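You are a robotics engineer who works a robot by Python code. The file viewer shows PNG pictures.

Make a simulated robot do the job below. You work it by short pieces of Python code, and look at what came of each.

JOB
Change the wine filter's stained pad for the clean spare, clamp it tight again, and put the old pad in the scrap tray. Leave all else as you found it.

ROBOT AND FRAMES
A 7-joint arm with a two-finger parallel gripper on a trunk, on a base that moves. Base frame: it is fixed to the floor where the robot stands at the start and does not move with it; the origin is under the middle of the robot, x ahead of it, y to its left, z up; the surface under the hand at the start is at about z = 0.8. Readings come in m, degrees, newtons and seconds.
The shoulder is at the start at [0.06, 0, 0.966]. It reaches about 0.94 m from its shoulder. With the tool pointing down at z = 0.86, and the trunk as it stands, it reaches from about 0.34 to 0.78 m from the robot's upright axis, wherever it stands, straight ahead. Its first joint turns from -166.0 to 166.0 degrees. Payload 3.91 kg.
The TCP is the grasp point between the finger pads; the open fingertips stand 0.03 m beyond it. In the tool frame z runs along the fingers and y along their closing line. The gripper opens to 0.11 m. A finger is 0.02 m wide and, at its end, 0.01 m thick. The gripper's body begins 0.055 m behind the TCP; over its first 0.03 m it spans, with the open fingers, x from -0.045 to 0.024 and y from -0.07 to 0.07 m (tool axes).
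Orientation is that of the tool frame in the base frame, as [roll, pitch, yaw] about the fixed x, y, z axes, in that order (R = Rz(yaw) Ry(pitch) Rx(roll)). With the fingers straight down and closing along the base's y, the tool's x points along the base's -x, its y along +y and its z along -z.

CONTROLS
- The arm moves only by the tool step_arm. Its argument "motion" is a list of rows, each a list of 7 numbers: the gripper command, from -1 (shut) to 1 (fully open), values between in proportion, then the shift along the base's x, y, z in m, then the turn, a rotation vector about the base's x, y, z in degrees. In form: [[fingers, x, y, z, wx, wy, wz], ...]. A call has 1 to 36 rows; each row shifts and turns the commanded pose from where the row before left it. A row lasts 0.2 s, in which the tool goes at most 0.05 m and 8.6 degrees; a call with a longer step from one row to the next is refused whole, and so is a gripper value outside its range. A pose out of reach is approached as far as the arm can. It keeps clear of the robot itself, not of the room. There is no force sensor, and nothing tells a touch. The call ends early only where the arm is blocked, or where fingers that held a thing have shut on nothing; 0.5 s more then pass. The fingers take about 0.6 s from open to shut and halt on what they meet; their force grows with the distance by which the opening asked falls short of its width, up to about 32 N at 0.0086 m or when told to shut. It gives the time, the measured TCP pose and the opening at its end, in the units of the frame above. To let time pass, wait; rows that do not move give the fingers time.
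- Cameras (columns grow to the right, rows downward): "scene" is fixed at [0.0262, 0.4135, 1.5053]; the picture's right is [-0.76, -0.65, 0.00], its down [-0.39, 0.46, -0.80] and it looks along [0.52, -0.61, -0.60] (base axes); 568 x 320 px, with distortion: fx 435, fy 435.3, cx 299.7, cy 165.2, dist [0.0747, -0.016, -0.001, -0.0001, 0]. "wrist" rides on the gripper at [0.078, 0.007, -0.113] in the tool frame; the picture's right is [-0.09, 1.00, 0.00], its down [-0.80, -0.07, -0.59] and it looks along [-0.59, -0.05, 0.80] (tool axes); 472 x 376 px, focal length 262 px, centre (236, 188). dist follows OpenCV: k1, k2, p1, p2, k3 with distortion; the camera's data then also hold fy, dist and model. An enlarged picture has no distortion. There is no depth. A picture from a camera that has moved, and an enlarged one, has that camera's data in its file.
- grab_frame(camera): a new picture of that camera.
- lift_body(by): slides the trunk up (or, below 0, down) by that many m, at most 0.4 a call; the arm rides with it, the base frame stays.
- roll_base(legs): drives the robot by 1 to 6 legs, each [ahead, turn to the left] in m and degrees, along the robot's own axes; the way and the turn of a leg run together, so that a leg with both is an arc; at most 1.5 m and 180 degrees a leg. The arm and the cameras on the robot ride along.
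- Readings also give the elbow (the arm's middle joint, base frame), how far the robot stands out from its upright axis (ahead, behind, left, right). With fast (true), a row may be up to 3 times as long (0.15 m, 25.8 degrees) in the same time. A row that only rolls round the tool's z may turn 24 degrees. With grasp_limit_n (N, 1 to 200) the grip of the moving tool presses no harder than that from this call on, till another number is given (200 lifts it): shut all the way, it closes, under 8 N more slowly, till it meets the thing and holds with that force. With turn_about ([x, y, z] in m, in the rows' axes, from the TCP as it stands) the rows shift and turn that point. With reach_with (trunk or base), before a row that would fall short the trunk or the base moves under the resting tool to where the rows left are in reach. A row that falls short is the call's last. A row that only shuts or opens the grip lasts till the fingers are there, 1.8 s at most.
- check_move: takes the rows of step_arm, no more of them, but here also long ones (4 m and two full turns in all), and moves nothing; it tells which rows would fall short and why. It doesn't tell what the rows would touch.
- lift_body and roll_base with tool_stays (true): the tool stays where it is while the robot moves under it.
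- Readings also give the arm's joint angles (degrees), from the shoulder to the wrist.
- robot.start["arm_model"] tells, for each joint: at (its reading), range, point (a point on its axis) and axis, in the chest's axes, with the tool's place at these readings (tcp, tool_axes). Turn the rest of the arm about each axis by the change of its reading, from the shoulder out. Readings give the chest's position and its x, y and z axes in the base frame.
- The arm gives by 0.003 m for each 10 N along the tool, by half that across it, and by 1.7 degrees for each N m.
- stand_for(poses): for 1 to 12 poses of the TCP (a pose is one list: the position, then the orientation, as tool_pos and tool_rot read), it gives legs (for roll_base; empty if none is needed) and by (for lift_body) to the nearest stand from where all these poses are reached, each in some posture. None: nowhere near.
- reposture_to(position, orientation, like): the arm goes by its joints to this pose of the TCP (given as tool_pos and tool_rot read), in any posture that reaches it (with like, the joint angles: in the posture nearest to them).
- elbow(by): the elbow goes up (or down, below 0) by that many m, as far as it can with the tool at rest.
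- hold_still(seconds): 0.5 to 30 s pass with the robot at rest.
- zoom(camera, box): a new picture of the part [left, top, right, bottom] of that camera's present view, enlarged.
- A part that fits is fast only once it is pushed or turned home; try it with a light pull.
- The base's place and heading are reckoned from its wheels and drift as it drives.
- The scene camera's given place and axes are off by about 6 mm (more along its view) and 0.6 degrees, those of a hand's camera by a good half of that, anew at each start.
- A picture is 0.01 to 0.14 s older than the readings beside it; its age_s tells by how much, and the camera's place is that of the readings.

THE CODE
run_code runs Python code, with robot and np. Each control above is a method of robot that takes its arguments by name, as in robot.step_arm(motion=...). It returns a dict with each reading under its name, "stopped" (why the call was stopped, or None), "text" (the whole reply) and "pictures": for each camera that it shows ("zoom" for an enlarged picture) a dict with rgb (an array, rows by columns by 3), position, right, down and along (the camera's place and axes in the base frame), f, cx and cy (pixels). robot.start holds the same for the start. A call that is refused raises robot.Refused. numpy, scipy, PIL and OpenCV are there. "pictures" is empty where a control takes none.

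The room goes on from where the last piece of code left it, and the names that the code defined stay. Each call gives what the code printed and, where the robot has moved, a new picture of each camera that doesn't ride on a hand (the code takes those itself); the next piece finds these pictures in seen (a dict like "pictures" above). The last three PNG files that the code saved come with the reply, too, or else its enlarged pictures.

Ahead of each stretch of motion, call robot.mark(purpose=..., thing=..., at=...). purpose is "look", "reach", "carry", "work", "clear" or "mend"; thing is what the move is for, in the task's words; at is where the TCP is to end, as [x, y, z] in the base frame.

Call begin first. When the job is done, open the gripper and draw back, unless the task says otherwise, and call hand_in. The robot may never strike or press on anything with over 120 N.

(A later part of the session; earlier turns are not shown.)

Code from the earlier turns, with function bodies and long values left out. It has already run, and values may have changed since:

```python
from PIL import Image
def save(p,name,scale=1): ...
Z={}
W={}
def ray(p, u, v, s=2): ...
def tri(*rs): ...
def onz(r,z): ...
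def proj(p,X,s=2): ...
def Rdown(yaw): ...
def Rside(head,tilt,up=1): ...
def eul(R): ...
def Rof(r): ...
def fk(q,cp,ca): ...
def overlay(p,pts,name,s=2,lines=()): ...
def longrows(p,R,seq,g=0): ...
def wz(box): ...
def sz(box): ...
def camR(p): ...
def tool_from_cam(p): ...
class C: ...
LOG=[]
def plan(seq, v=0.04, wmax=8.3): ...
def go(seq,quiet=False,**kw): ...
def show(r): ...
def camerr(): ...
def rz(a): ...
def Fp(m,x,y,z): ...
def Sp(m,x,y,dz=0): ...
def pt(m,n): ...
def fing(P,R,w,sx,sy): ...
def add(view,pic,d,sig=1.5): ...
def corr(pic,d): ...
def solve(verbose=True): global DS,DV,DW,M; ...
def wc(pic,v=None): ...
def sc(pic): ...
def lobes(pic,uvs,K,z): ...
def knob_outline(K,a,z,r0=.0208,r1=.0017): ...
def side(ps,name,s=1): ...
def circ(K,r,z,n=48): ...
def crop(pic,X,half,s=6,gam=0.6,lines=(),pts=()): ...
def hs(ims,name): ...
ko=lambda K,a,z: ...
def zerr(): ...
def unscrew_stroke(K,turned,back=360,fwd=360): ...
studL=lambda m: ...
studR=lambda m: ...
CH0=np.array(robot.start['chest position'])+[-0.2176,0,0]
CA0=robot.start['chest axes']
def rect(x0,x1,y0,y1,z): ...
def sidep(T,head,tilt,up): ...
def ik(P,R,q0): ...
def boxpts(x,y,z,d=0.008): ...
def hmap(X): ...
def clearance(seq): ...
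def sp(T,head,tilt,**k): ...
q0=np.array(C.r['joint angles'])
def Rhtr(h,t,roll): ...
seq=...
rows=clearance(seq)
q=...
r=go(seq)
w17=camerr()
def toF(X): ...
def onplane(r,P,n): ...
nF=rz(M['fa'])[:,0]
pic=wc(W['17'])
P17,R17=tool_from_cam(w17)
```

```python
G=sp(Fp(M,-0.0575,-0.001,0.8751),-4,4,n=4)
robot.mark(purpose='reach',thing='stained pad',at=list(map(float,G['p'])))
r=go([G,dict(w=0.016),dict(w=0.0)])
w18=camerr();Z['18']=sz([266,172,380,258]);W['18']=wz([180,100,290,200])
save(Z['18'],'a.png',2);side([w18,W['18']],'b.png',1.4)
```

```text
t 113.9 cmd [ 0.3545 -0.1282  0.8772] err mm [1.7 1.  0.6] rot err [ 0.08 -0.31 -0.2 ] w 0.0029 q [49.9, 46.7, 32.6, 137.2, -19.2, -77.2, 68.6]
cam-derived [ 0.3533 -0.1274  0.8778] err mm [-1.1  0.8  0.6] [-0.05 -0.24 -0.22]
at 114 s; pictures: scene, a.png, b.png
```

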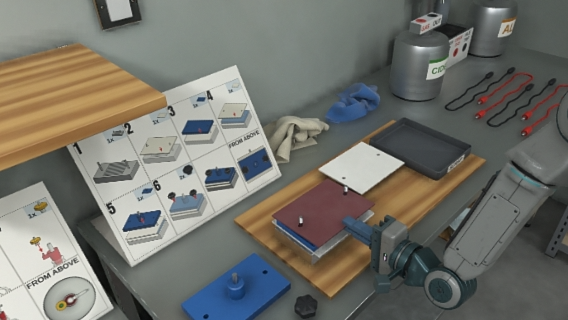

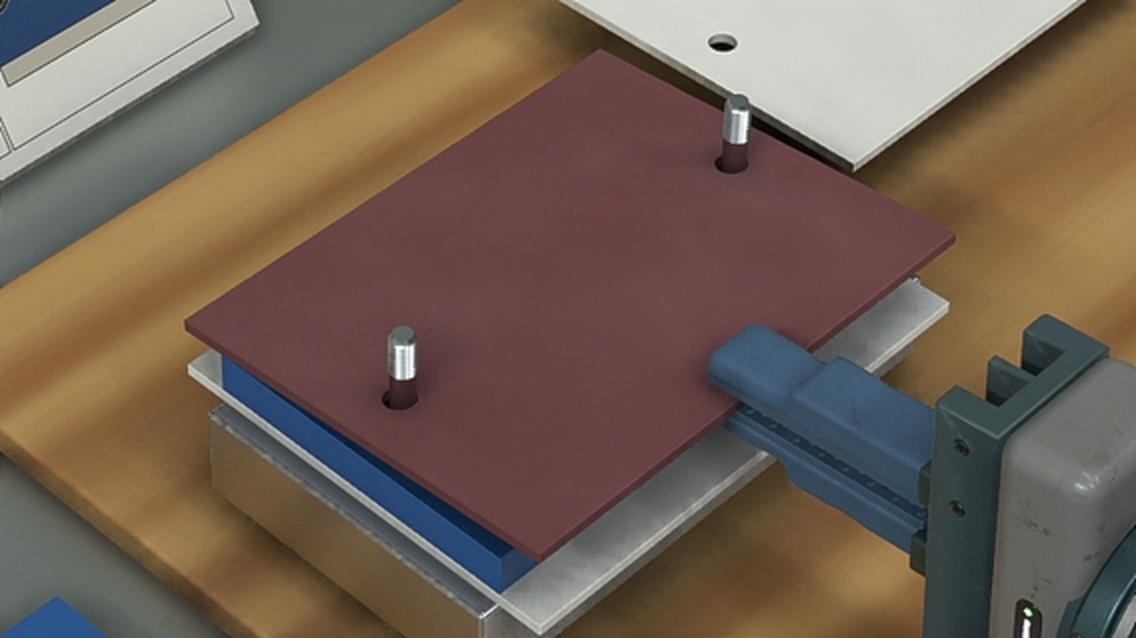

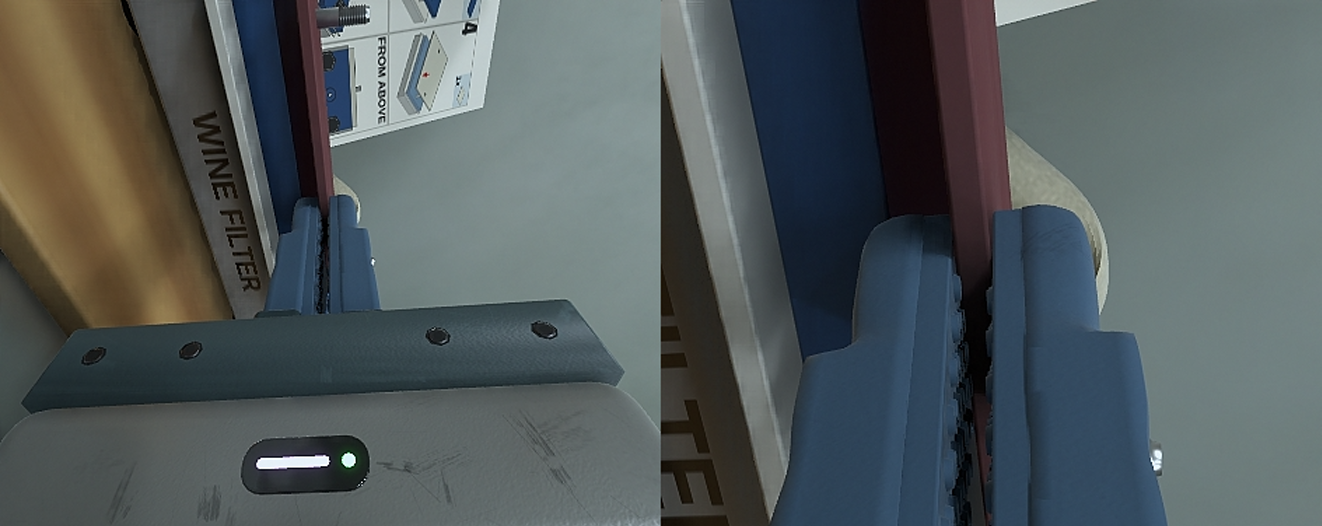

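```python
U=sp(Fp(M,-0.058,-0.001,0.912),-4,4,n=6)
robot.mark(purpose='carry',thing='stained pad',at=list(map(float,U['p'])))
r=go([U])
w19=camerr();Z['19']=sz([266,165,380,251]);W['19']=wz([180,100,290,200]);W['19b']=wz([185,0,265,60])
save(Z['19'],'a.png',2);side([w19,W['19'],W['19b']],'b.png',1)
```

```text
t 115.5 cmd [ 0.354  -0.1282  0.9141] err mm [-0.7 -0.5  1.1] rot err [ 0.09 -0.21 -0.2 ] w 0.0027 q [51.7, 39.9, 35.0, 138.6, -17.1, -72.9, 71.5]
cam-derived [ 0.3529 -0.1262  0.9139] err mm [-1.1  2.  -0.2] [ 0.02 -0.25 -0.25]
at 116 s; pictures: scene, a.png, b.png
```

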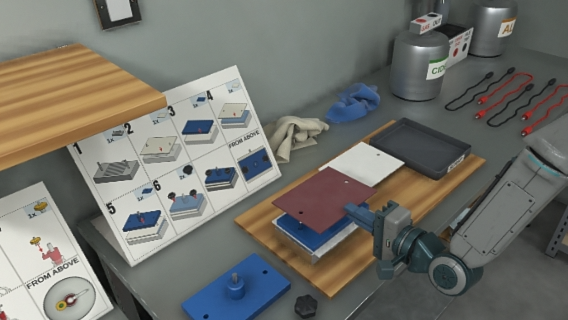

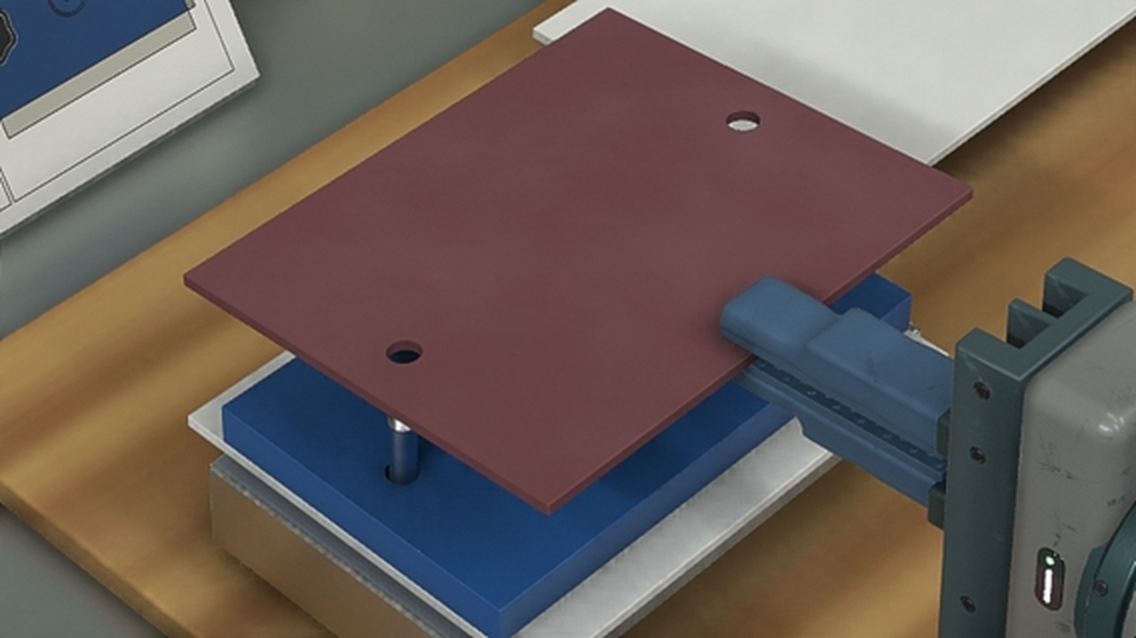

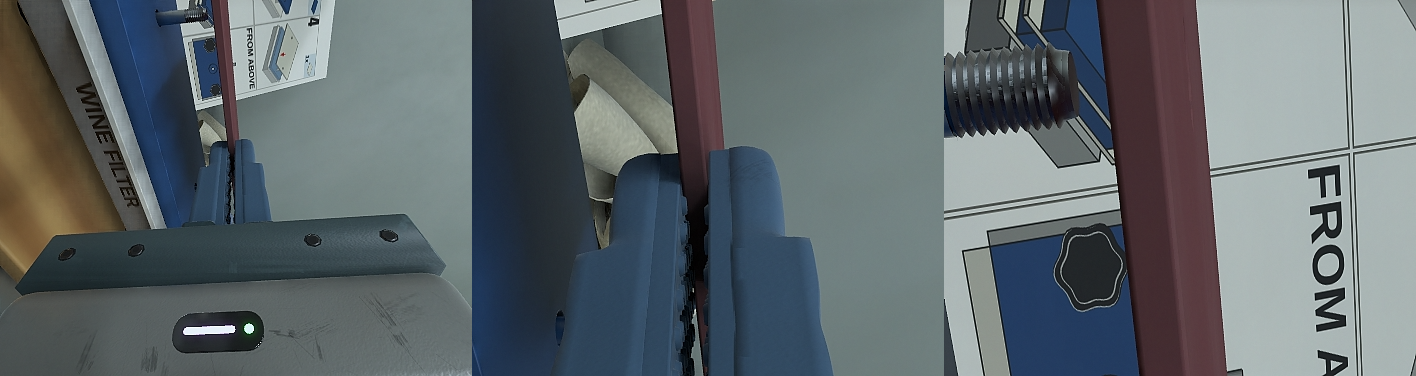

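```python
PAD=boxpts((-.088,.088),(-.0016,.0016),(.018,.157),.01)
def padclear(seq): print('clear pad',[int(1e3*np.min((P+PAD@R.T)[:,2]-hmap(P+PAD@R.T))) for P,R,w in plan(seq)[1]])
seq=[sp(Fp(M,-0.06,-0.02,0.93),-8,5),sp(Fp(M,-0.055,-0.14,0.94),-30,9),sp(Fp(M,-0.02,-0.29,0.935),-67,18),sp(Fp(M,0.02,-0.362,0.905),-94,24),sp(Fp(M,0.02,-0.365,0.882),-94,25,n=2)]
rows=clearance(seq);padclear(seq);print(robot.check_move(motion=rows)['text'])
q=np.array(C.r['joint angles'])
for P,R,w in plan(seq)[1]:
    q,e=ik(P,R,q);print(q,e,fk(q,CH0,CA0)[2][3])
```

```text
clear body [66, 72, 77, 71, 73, 74, 77, 79, 77, 76, 49, 44, 39, 29, 18]
clear fing [50, 53, 56, 117, 116, 115, 114, 113, 112, 91, 68, 66, 62, 52, 41]
clear pad [24, 26, 30, 37, 70, 66, 61, 57, 65, 66, 59, 48, 38, 26, 13]
every row is in reach
[ 53.1  34.5  36.2 139.  -12.2 -69.   73.3] 0.0 [ 0.0052 -0.1793  1.2609]
[ 53.6  33.1  35.4 137.4  -5.5 -67.1  73.1] 0.0 [-0.0009 -0.1753  1.2665]
[ 53.7  32.1  34.4 135.1   1.6 -64.9  72.1] 0.0 [-0.0046 -0.1719  1.2704]
[ 53.4  31.5  33.2 132.1   9.  -62.5  70.2] 0.0 [-0.0059 -0.1692  1.2725]
[ 51.6  32.3  32.1 127.7  18.5 -60.4  66.9] 0.0 [ 0.0017 -0.1684  1.2691]
[ 49.7  33.5  30.9 122.5  28.3 -58.7  62.5] 0.0 [ 0.011  -0.1686  1.264 ]
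[ 47.9  35.3  29.6 116.6  38.2 -57.7  57.1] 0.0 [ 0.0221 -0.1708  1.2562]
[ 46.3  37.7  28.6 109.7  48.1 -57.6  50.7] 0.0 [ 0.0348 -0.175   1.2454]
[ 45.   40.7  27.9 101.9  57.6 -58.7  43.5] 0.0 [ 0.0487 -0.1811  1.2314]
[ 43.3  45.   27.7  93.7  65.1 -61.7  38.3] 0.0 [ 0.0679 -0.1882  1.2101]
[ 41.8  49.8  27.8  84.3  71.7 -65.3  33. ] 0.0 [ 0.0873 -0.1952  1.1848]
[ 40.1  55.2  28.1  73.3  77.3 -69.5  27.5] 0.0 [ 0.1078 -0.2002  1.1546]
[ 38.   61.7  28.5  59.7  81.8 -74.1  21.2] 0.0 [ 0.1302 -0.202   1.116 ]
[ 38.1  62.7  28.4  59.5  81.7 -73.7  21.8] 0.0 [ 0.1319 -0.2042  1.1098]
[ 38.2  63.6  28.3  59.3  81.6 -73.2  22.2] 0.0 [ 0.1332 -0.2061  1.1042]
at 116 s; pictures: scene
```

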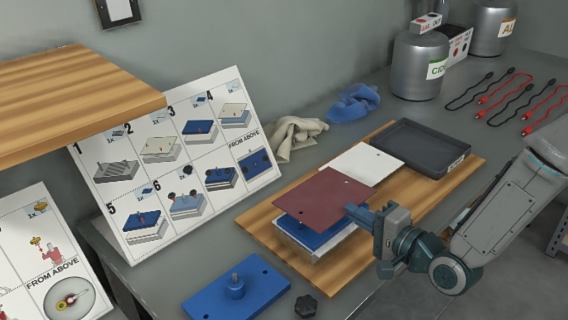

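```python
robot.mark(purpose='carry',thing='stained pad (to the scrap tray)',at=list(map(float,seq[-1]['p'])))
r=go(seq);print(r['elbow'])
w20=camerr();Z['20']=sz([352,105,478,184]);save(Z['20'],'a.png',2);save(w20,'b.png',2)
```

```text
t 119.0 cmd [ 0.4381 -0.4717  0.8947] err mm [-0.8  0.7  0.6] rot err [-0.5   0.03  0.  ] w 0.0027 q [36.7, 63.3, 25.0, 59.6, 83.2, -71.8, 23.4]
[0.1378, -0.2001, 1.111]
cam-derived [ 0.4379 -0.4693  0.8946] err mm [-0.2  2.5 -0.1] [-0.47 -0.03 -0.01]
at 119 s; pictures: scene, a.png, b.png
```

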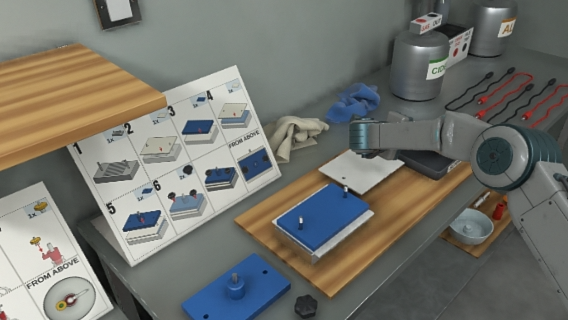

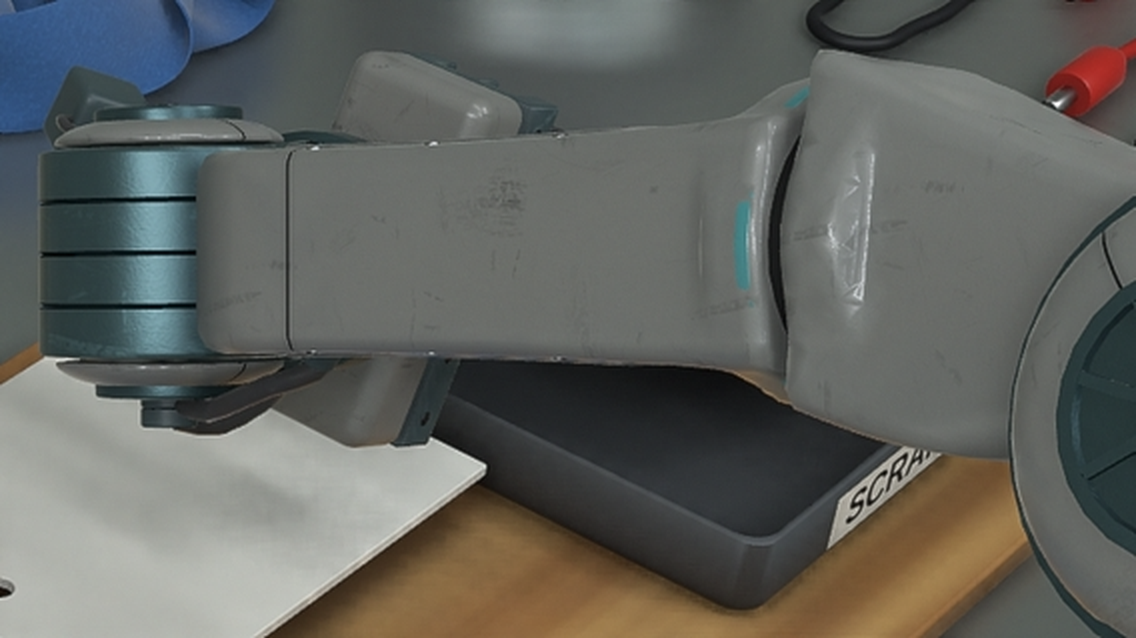

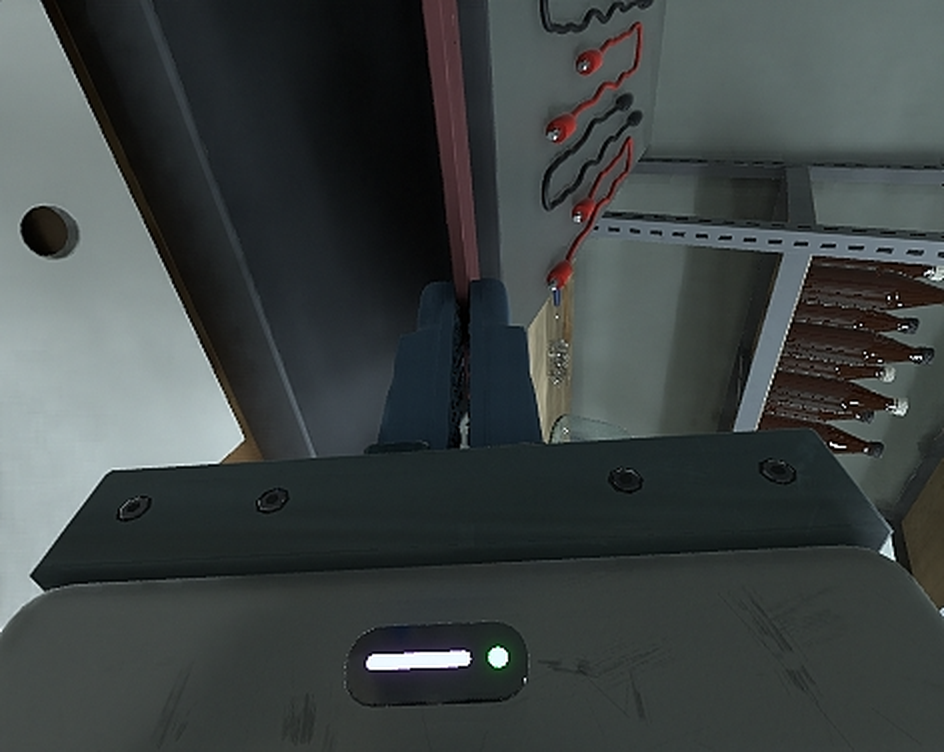

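```python
pic=wc(w20)
for k,uv,z in [('near rim out',(141,3),.84),('near rim in',(152,3),.84),('near rim out',(309,455),.84),('near rim in',(316,455),.84),('foot',(56,3),.8125),('foot',(260,455),.8125),('far rim',(487,3),.84),('far rim',(499,276),.84),('spare nR',(246,440),M['sz']),('spare hole',(49,232),M['sz'])]:
    print(k,toF(onz(ray(pic,*uv),z)))
print(toF(pt(M,'sp_nR')),toF(pt(M,'sh_cR')))
P20,R20=tool_from_cam(w20);print('far edge',toF(P20+R20@[0,0,.157]))
```

```text
near rim out [ 0.102  -0.3219  0.84  ]
near rim in [ 0.1018 -0.3243  0.84  ]
near rim out [-0.0198 -0.3212  0.84  ]
near rim in [-0.0223 -0.3239  0.84  ]
foot [ 0.1038 -0.3233  0.8125]
foot [-0.0305 -0.3228  0.8125]
far rim [ 0.0934 -0.4913  0.84  ]
far rim [-0.0334 -0.4865  0.84  ]
spare nR [-0.0008 -0.306   0.8354]
spare hole [ 0.069  -0.2878  0.8354]
[ 0.0005 -0.3073  0.8354] [ 0.07   -0.2895  0.8354]
far edge [ 0.0197 -0.4782  0.8294]
at 119 s; pictures: none, as the robot has not moved
```

```python
def lp(Q,head,tilt,w,**k):
    R=Rside(head,tilt,1);return dict(p=np.array(Q)+w/2*R[:,1]-0.03*R[:,2],R=R,w=w,**k)
seq=[sp(Fp(M,0.02,-0.366,0.8708),-94,25,n=2),dict(w=0.02),
     lp(Fp(M,.02,-.361,.856),-94,32,.02,n=2),lp(Fp(M,.02,-.357,.845),-94,39,.02,n=2),lp(Fp(M,.02,-.3545,.835),-94,45,.02,n=2)]
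seq2=[lp(Fp(M,.02,-.338,.851),-94,45,.022,n=3),lp(Fp(M,.012,-.31,.885),-86,42,.03,n=2)]
rows=clearance(seq+seq2);c=robot.check_move(motion=rows)['text'];print(c)
if c.startswith('every'):
    robot.mark(purpose='carry',thing='stained pad (lay it in the scrap tray)',at=list(map(float,seq[-1]['p'])))
    r=go(seq);w21=camerr()
    if not r['stopped']:
        robot.mark(purpose='clear',thing='stained pad',at=list(map(float,seq2[-1]['p'])))
        r=go(seq2)
    w22=camerr();side([w21,w22],'a.png',1.4)
    Z['22']=sz([352,105,478,184]);save(Z['22'],'b.png',2)
```

```text
clear body [12, 7, 7, 10, 14, 14, 15, 16, 16, 22, 27, 33, 49, 65]
clear fing [36, 32, 19, 18, 18, 14, 10, 7, 4, 6, 5, 4, 26, 41]
every row is in reach
t 121.4 cmd [ 0.4379 -0.4743  0.8633] err mm [ 1.4 -0.3 -0.1] rot err [-0.19  0.11 -0.1 ] w 0.0199 q [42.3, 66.2, 34.5, 52.2, 97.8, -69.1, 8.3]
cam-derived [ 0.4365 -0.4745  0.8631] err mm [-1.5 -0.2 -0.2] [-0.22  0.02 -0.01]
t 123.0 cmd [ 0.4312 -0.4312  0.9162] err mm [-0.5  2.1  1.5] rot err [-0.51  0.06  0.  ] w 0.0298 q [44.1, 54.8, 35.4, 69.0, 95.0, -65.8, 12.0]
cam-derived [ 0.4309 -0.4283  0.9166] err mm [-0.3  2.9  0.4] [-0.51  0.09 -0.05]
at 123 s; pictures: scene, a.png, b.png
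```

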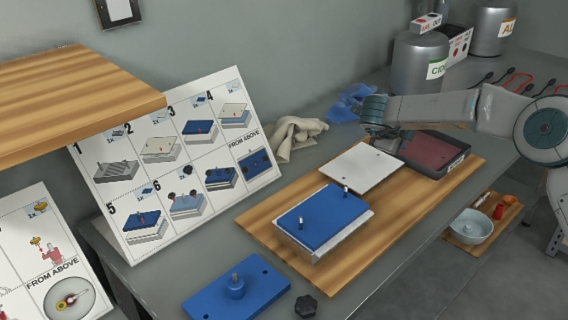

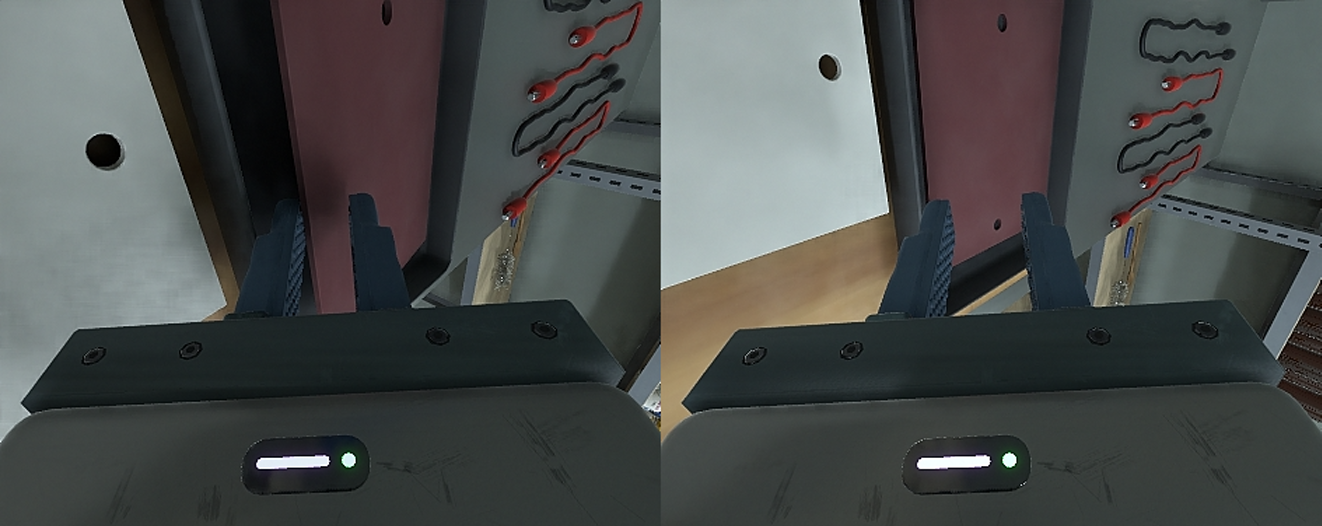

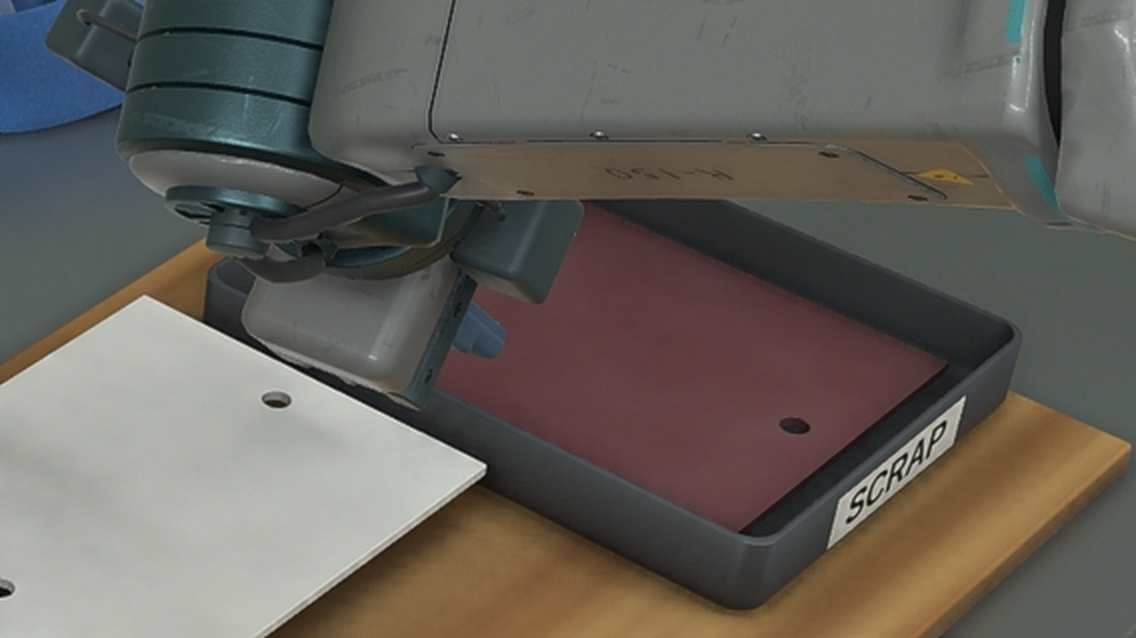

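```python
YS=-0.2205
seq=[lp(Fp(M,-0.012,-.255,.895),-45,32,.055),lp(Fp(M,-0.022,-.225,.868),-8,20,.076),lp(Fp(M,-0.02,YS,.838),-4,16,.076,n=2),lp(Fp(M,-0.013,YS,.8265),-4,16,.076,n=2)]
rows=clearance(seq);c=robot.check_move(motion=rows)['text'];print(c)
if c.startswith('every'):
    robot.mark(purpose='reach',thing='clean spare pad',at=list(map(float,seq[-1]['p'])))
    r=go(seq);print(r['elbow']);w23=camerr();save(w23,'a.png',2)
    Z['23']=sz([310,130,450,220]);save(Z['23'],'b.png',2)
    W['23']=wz([120,90,250,200]);save(W['23'],'c.png',2)
```

```text
clear body [65, 88, 89, 89, 90, 91, 83, 75, 68, 60, 54, 35, 17, 11, 6]
clear fing [43, 44, 46, 47, 57, 73, 67, 62, 56, 51, 45, 30, 15, 9, 3]
every row is in reach
t 126.5 cmd [ 0.3951 -0.3511  0.8713] err mm [-0.2  1.   0.3] rot err [-0.13 -0.39 -0.1 ] w 0.0757 q [89.9, 73.5, 68.3, 108.0, -18.1, -18.3, 34.1]
[-0.1205, -0.3696, 1.0598]
cam-derived [ 0.3955 -0.3493  0.87  ] err mm [ 0.4  1.8 -1.3] [-0.1  -0.25 -0.13]
at 126 s; pictures: scene, a.png, b.png, c.png
```

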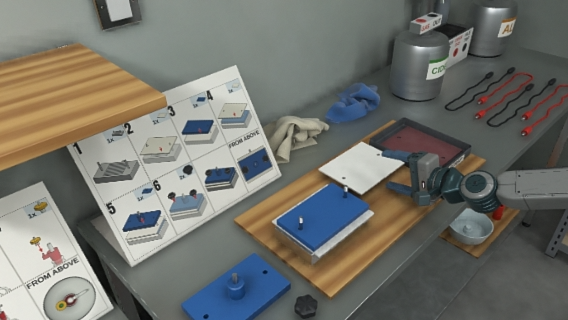

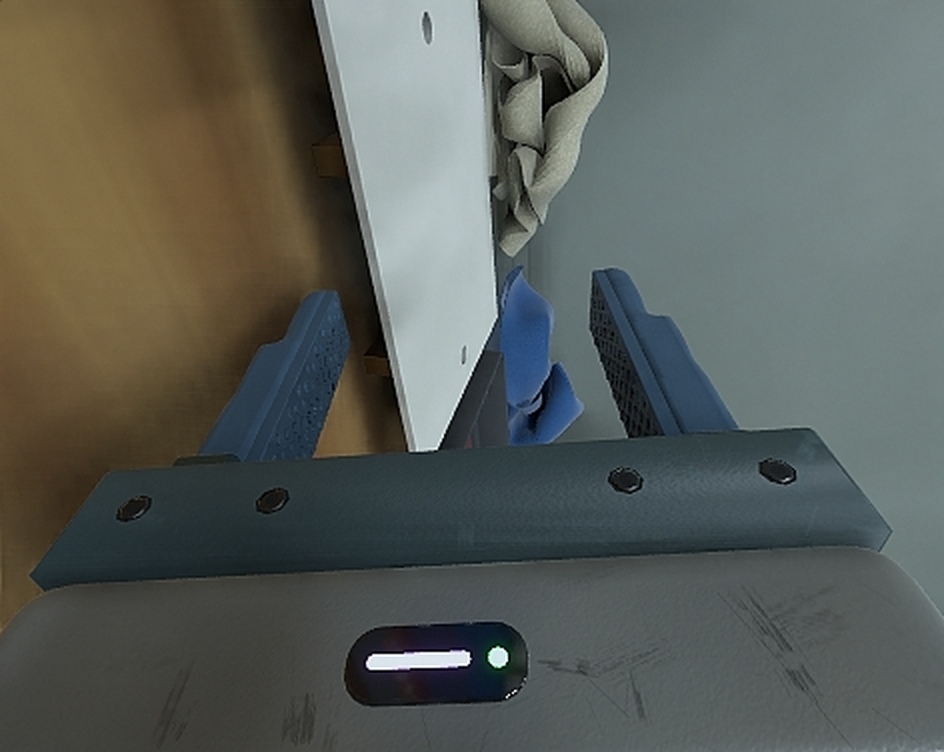

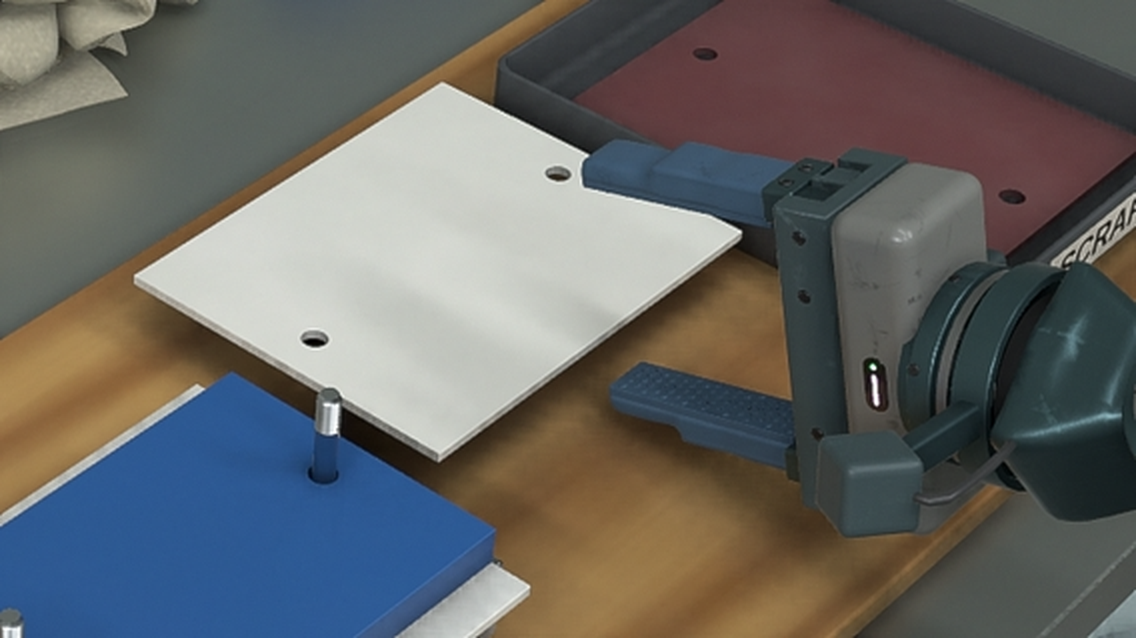

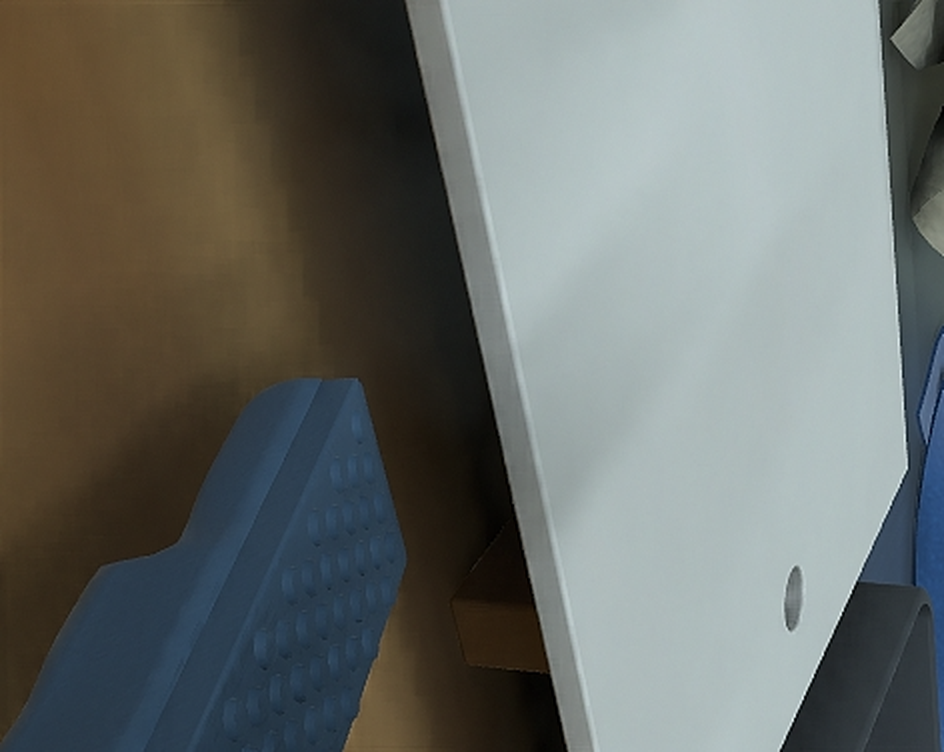

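```python
pic=wc(W['23']);P23,R23=tool_from_cam(w23)
for uv in [(451,598),(466,665)]: print('rail R',toF(onz(ray(pic,*uv),.8125)))
for uv in [(311,146),(318,177)]: print('rail L',toF(onz(ray(wc(w23),*uv),.8125)))
for uv in [(441,3),(595,748)]: print('top edge',toF(onz(ray(pic,*uv),M['sz'])),toF(onplane(ray(pic,*uv),Fp(M,0.0005,0,0),nF)))
for uv in [(407,3),(566,748)]: print('bot edge',toF(onplane(ray(pic,*uv),Fp(M,0.0005,0,0),nF)))
print('hole',toF(onz(ray(pic,793,598),M['sz'])),toF(onz(ray(wc(w23),427,28),M['sz'])),'fR',toF(onz(ray(pic,907,468),M['sz'])))
X=onplane(ray(pic,358,379),P23+0.0095*R23[:,0],R23[:,0]);print(toF(X),R23.T@(X-P23))
overlay(sc(Z['23']),[pt(M,'sp_'+k) for k in('nL','nR','fL','fR')]+[studR(M)]+[C.p+C.R@[x,y,.029] for x in(-.01,.01) for y in(-.038,.038)],'a.png')
```

```text
rail R [ 0.0123 -0.252   0.8125]
rail R [ 0.012  -0.2614  0.8125]
rail L [ 0.0119 -0.1741  0.8125]
rail L [ 0.0114 -0.1832  0.8125]
top edge [-0.0036 -0.18    0.8354] [ 0.0005 -0.1812  0.8332]
top edge [-0.0033 -0.2585  0.8354] [ 0.0005 -0.2619  0.8334]
bot edge [ 0.0005 -0.1812  0.83  ]
bot edge [ 0.0005 -0.2624  0.8298]
hole [ 0.0643 -0.2851  0.8354] [ 0.0638 -0.1492  0.8354] fR [ 0.1319 -0.3028  0.8354]
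[-0.014  -0.2093  0.8255] [ 0.0095 -0.0382  0.0285]
at 126 s; pictures: a.png
```

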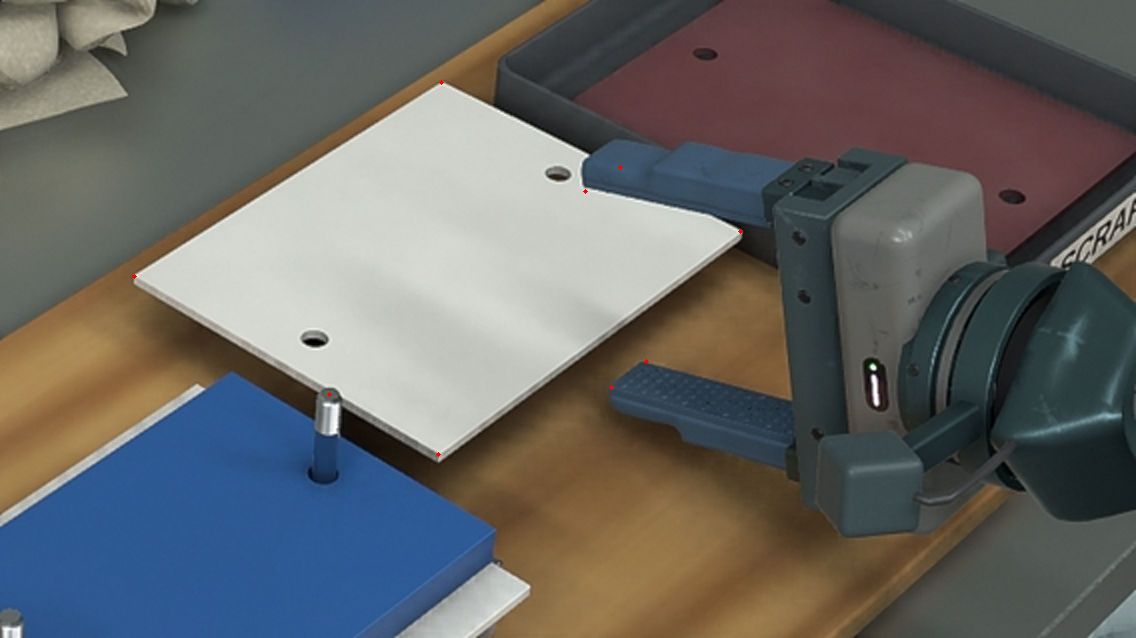

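```python
G=lp(Fp(M,0.0115,YS,.826),-4,16,.076,n=3)
G2=dict(p=G['p']-0.005*nF+[0,0,0.0015],w=0.014,n=7)
robot.mark(purpose='reach',thing='clean spare pad',at=list(map(float,G2['p'])))
r=go([G,dict(n=1),G2,dict(w=0)])
w24=camerr();W['24']=wz([180,100,290,200]);Z['24']=sz([310,130,450,220]);save(Z['24'],'a.png',2);side([w24,W['24'],W['19']],'b.png')
```

```text
t 130.7 cmd [ 0.4145 -0.3525  0.8723] err mm [-0.2 -0.2  1. ] rot err [ 0.09 -0.21 -0.1 ] w 0.0031 q [87.2, 73.5, 67.9, 104.7, -17.1, -17.4, 34.4]
cam-derived [ 0.4124 -0.3517  0.8719] err mm [-2.1  0.8 -0.4] [ 0.01 -0.2  -0.09]
at 131 s; pictures: scene, a.png, b.png
```

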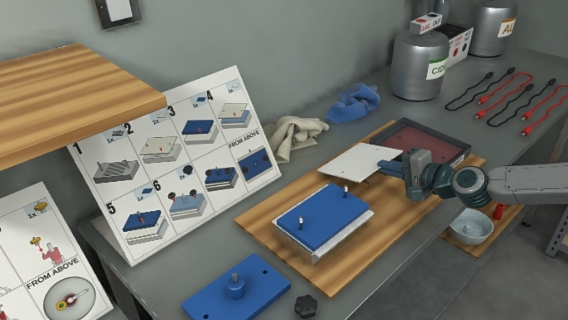

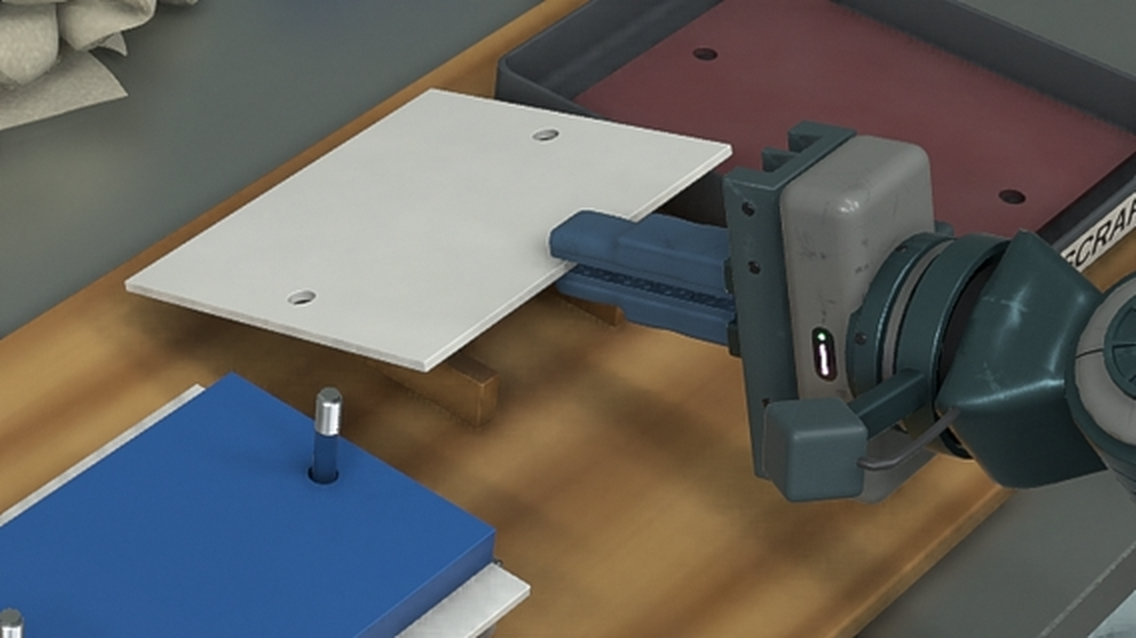

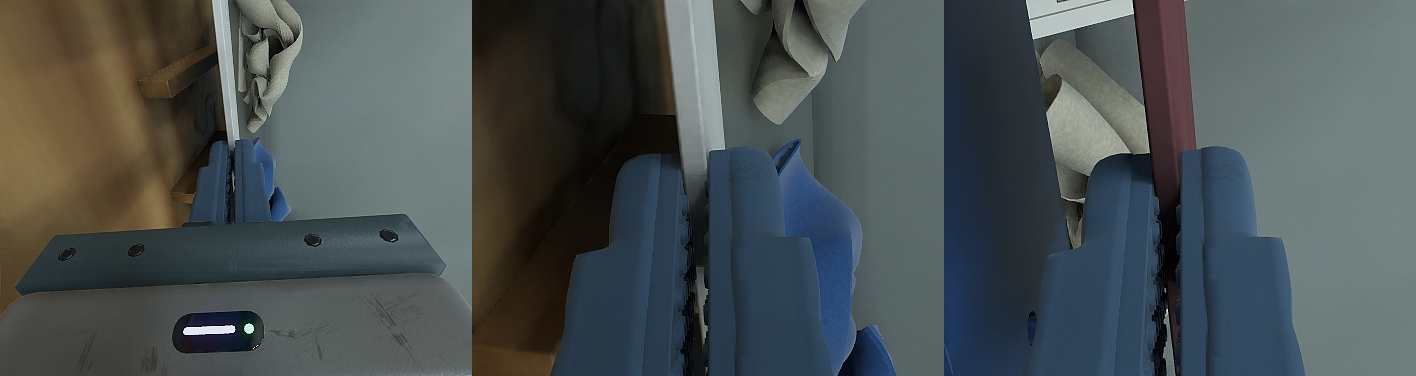

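```python
def padpts(pic,d,P,R):
    return {k:onplane(ray(pic,*uv),P+0.0016*R[:,1],R[:,1]) for k,uv in d.items()}
for k,X in padpts(sc(Z['24']),dict(hL=(301,297),hR=(545,134),fL=(126,284),fR=(432,89),nR=(731,146),nL=(426,364)),C.p+[-.0003,.0006,.0002],Rof(C.r)).items(): print(k,C.R.T@(X-C.p))
P19,R19=LOG[[i for i,l in enumerate(LOG) if abs(l[0][2]-0.9141)<1e-4][0]][:2]
print('old pad')
for k,X in padpts(sc(Z['19']),dict(hL=(404,352),hR=(743,121),fL=(184,276),fR=(609,8),nR=(973,188),nL=(549,506)),P19+[-.0003,.0006,.0002],Rside(-4.2,3.8,1)).items(): print(k,R19.T@(X-P19),toF(X))
seq=[sp(Fp(M,0.008,YS+.002,0.905),-4,10,n=3),sp(Fp(M,-0.02,-0.195,0.93),-4,5,n=2),sp(Fp(M,-0.056,-0.11,0.932),-4,4,n=3),sp(Fp(M,-0.058,-0.02,0.928),-4,4,n=3),sp(Fp(M,-0.058,-0.001,0.92),-4,4,n=1),sp(Fp(M,-0.058,-0.001,0.912),-4,4,n=1)]
rows=clearance(seq);padclear(seq);c=robot.check_move(motion=rows)['text'];print(c)
```

```text
hL [0.0693 0.0022 0.0928]
hR [-0.0712  0.0019  0.0938]
fL [0.0893 0.0024 0.1598]
fR [-0.0878  0.0021  0.1618]
nR [-0.0887  0.0016  0.0233]
nL [0.0875 0.002  0.0217]
old pad
hL [0.0703 0.0021 0.088 ] [-0.      0.0693  0.9101]
hR [-0.0695  0.0021  0.0872] [-0.0008 -0.0705  0.9101]
fL [0.0882 0.0023 0.1569] [0.0688 0.0872 0.9055]
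fR [-0.0874  0.0023  0.1562] [ 0.0681 -0.0884  0.9055]
nR [-0.0877  0.0018  0.0178] [-0.07   -0.0887  0.9147]
nL [0.088  0.0019 0.0181] [-0.0697  0.087   0.9147]
clear body [17, 27, 37, 46, 54, 54, 66, 67, 65, 64, 63, 55, 47]
clear fing [31, 45, 59, 94, 105, 106, 106, 107, 50, 49, 48, 40, 32]
clear pad [9, 27, 45, 63, 81, 51, 27, 28, 26, 25, 24, 16, 8]
every row is in reach
at 131 s; pictures: scene
```

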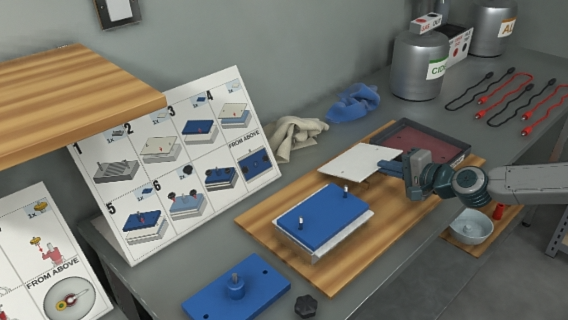

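```python
seq=[sp(Fp(M,0.008,YS+.002,0.905),-4,10,n=4),sp(Fp(M,-0.02,-0.195,0.93),-4,5,n=2),sp(Fp(M,-0.058,-0.11,0.932),-4,4,n=4),sp(Fp(M,-0.063,-0.025,0.928),-3.5,4,n=4),sp(Fp(M,-0.063,-0.001,0.92),-3.4,4,n=2),sp(Fp(M,-0.063,-0.001,0.912),-3.4,4,n=1)]
robot.mark(purpose='carry',thing='clean spare pad (onto the filter studs)',at=list(map(float,seq[-1]['p'])))
r=go(seq[:1])
W['25']=wz([180,100,290,200]);Z['25']=sz([310,120,450,210]);save(Z['25'],'a.png',2);side([W['24'],W['25']],'b.png')
```

```text
t 132.0 cmd [ 0.405  -0.3498  0.9102] err mm [-0.6  0.8  0.8] rot err [ 0.19 -0.21 -0.2 ] w 0.0031 q [91.0, 75.4, 73.2, 107.8, -20.2, -19.4, 34.3]
at 132 s; pictures: scene, a.png, b.png
```

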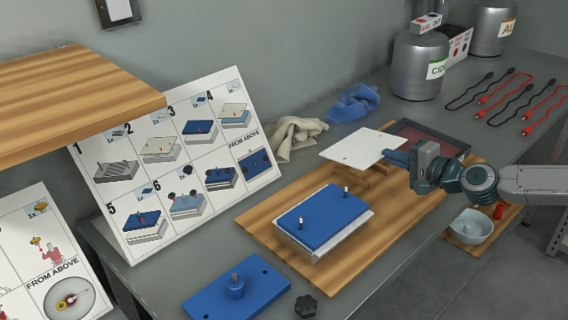

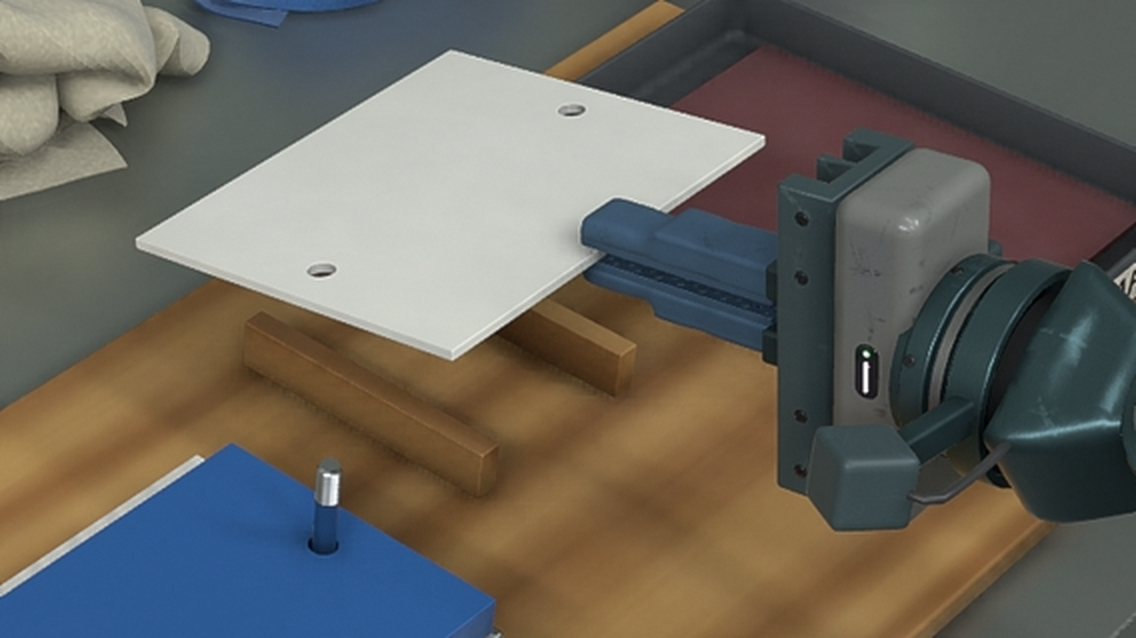

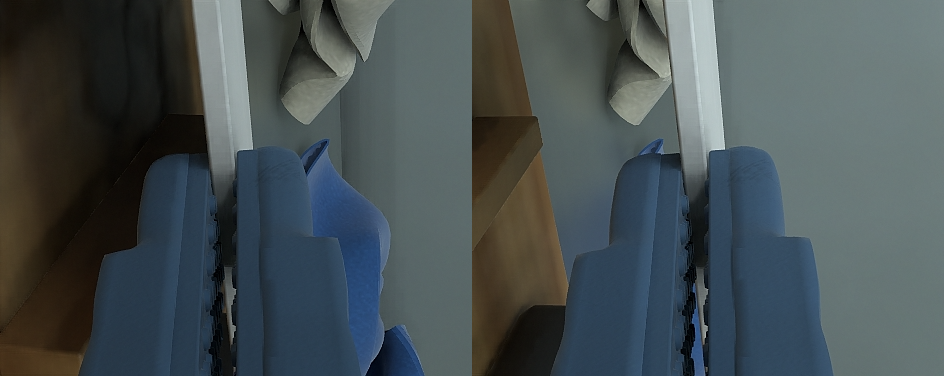

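```python
seq=[sp(Fp(M,-0.02,-0.195,0.93),-4,5,n=2),sp(Fp(M,-0.058,-0.11,0.932),-4.2,4,n=4),sp(Fp(M,-0.063,-0.025,0.928),-4.4,4,n=4),sp(Fp(M,-0.063,0.0005,0.92),-4.5,4,n=2),sp(Fp(M,-0.063,0.0005,0.912),-4.5,4,n=1)]
robot.mark(purpose='carry',thing='clean spare pad (onto the filter studs)',at=list(map(float,seq[-1]['p'])))
r=go(seq);print(r['elbow'])
w26=camerr();Z['26']=sz([266,165,380,251]);W['26']=wz([180,100,290,200]);W['26b']=wz([185,0,265,60])
save(Z['26'],'a.png',2);side([w26,W['26'],W['26b']],'b.png',1)
```

```text
t 134.9 cmd [ 0.3491 -0.1261  0.9141] err mm [-0.3 -0.   1.8] rot err [ 0.18 -0.21  0.4 ] w 0.0031 q [80.4, 72.8, 71.9, 139.6, -11.4, -62.2, 26.2]
[-0.0598, -0.3548, 1.0701]
cam-derived [ 0.349  -0.1253  0.9157] err mm [-0.1  0.8  1.6] [ 0.19 -0.15  0.32]
at 135 s; pictures: scene, a.png, b.png
```

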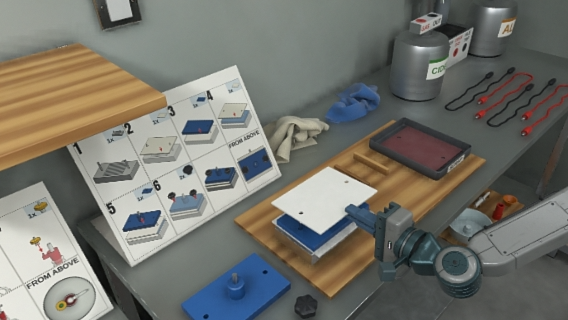

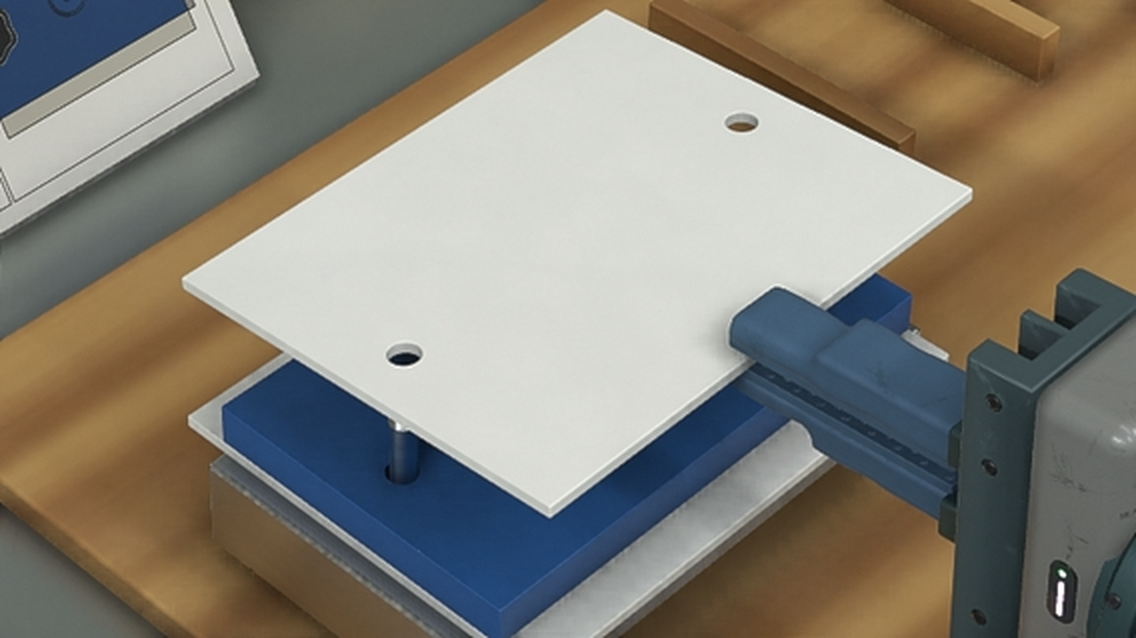

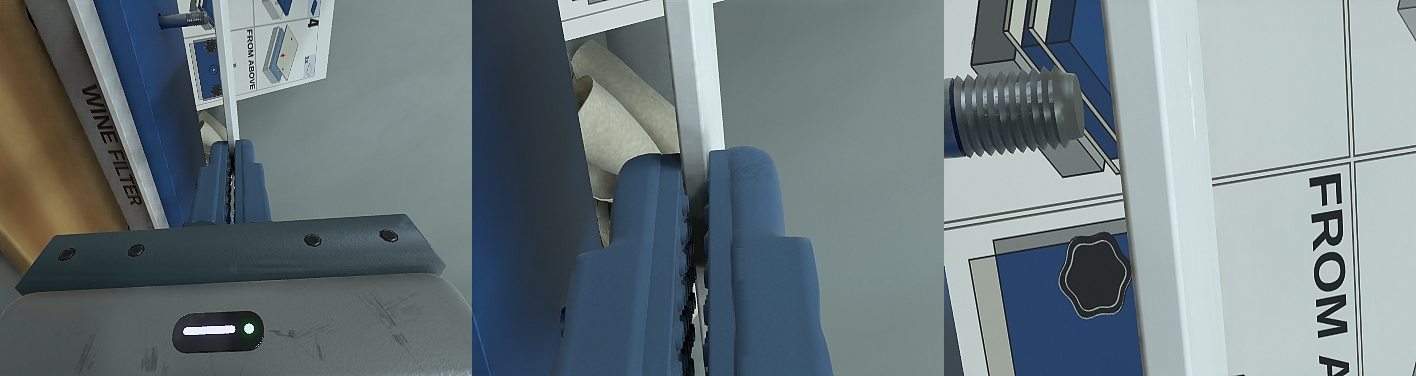

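```python
def holes_vs_studs(zpic,d,wpic,stud_uv):
    P,R=tool_from_cam(wpic)
    s=onplane(ray(wc(wpic),*stud_uv),studL(M),nF)   # stud top as this camera pose gives it
    dz=s[2]-0.8985; dy=toF(s)[1]-M['S']/2
    P=P-[0,0,dz]
    print('stud seen',toF(s),'tool corrected',P)
    out={k:toF(X) for k,X in padpts(sc(zpic),d,P,R).items()}
    for k in out: print(k,out[k])
    print('mean corners',np.mean([out[k] for k in('fL','fR','nL','nR')],0))
holes_vs_studs(Z['19'],dict(hL=(404,352),hR=(743,121),fL=(184,276),fR=(609,8),nR=(973,188),nL=(549,506)),W['19b'],((1075-944)*2,166))
holes_vs_studs(Z['26'],dict(hL=(404.5,354.5),hR=(741,123),fL=(183,279),fR=(606,10),nR=(972,189),nL=(551,509)),W['26b'],((1081-944)*2,210))
ims=[]
for zp in (Z['19'],Z['26']):
    ims.append(np.hstack([crop(sc(zp),s(M)+[0,0,.012],20,s=10,gam=1,lines=circ(s(M),.005,.9105)) for s in(studL,studR)]))
Image.fromarray(np.vstack(ims)).save('a.png')
```

```text
stud seen [-0.      0.071   0.8974] tool corrected [ 0.3529 -0.1262  0.9149]
hL [-0.0006  0.0698  0.9108]
hR [-0.0012 -0.0699  0.9107]
fL [0.0681 0.0878 0.9063]
fR [ 0.0675 -0.0877  0.9062]
nR [-0.0704 -0.0881  0.9152]
nL [-0.0701  0.0875  0.9154]
mean corners [-0.0012 -0.0001  0.9107]
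stud seen [0.     0.0694 0.899 ] tool corrected [ 0.349  -0.1253  0.9152]
hL [-0.0014  0.0705  0.9109]
hR [-0.0012 -0.0691  0.9103]
fL [0.0674 0.0888 0.9063]
fR [ 0.0679 -0.0868  0.9056]
nR [-0.0703 -0.0879  0.9149]
nL [-0.0714  0.0881  0.9157]
mean corners [-0.0016  0.0006  0.9106]
at 135 s; pictures: a.png
```

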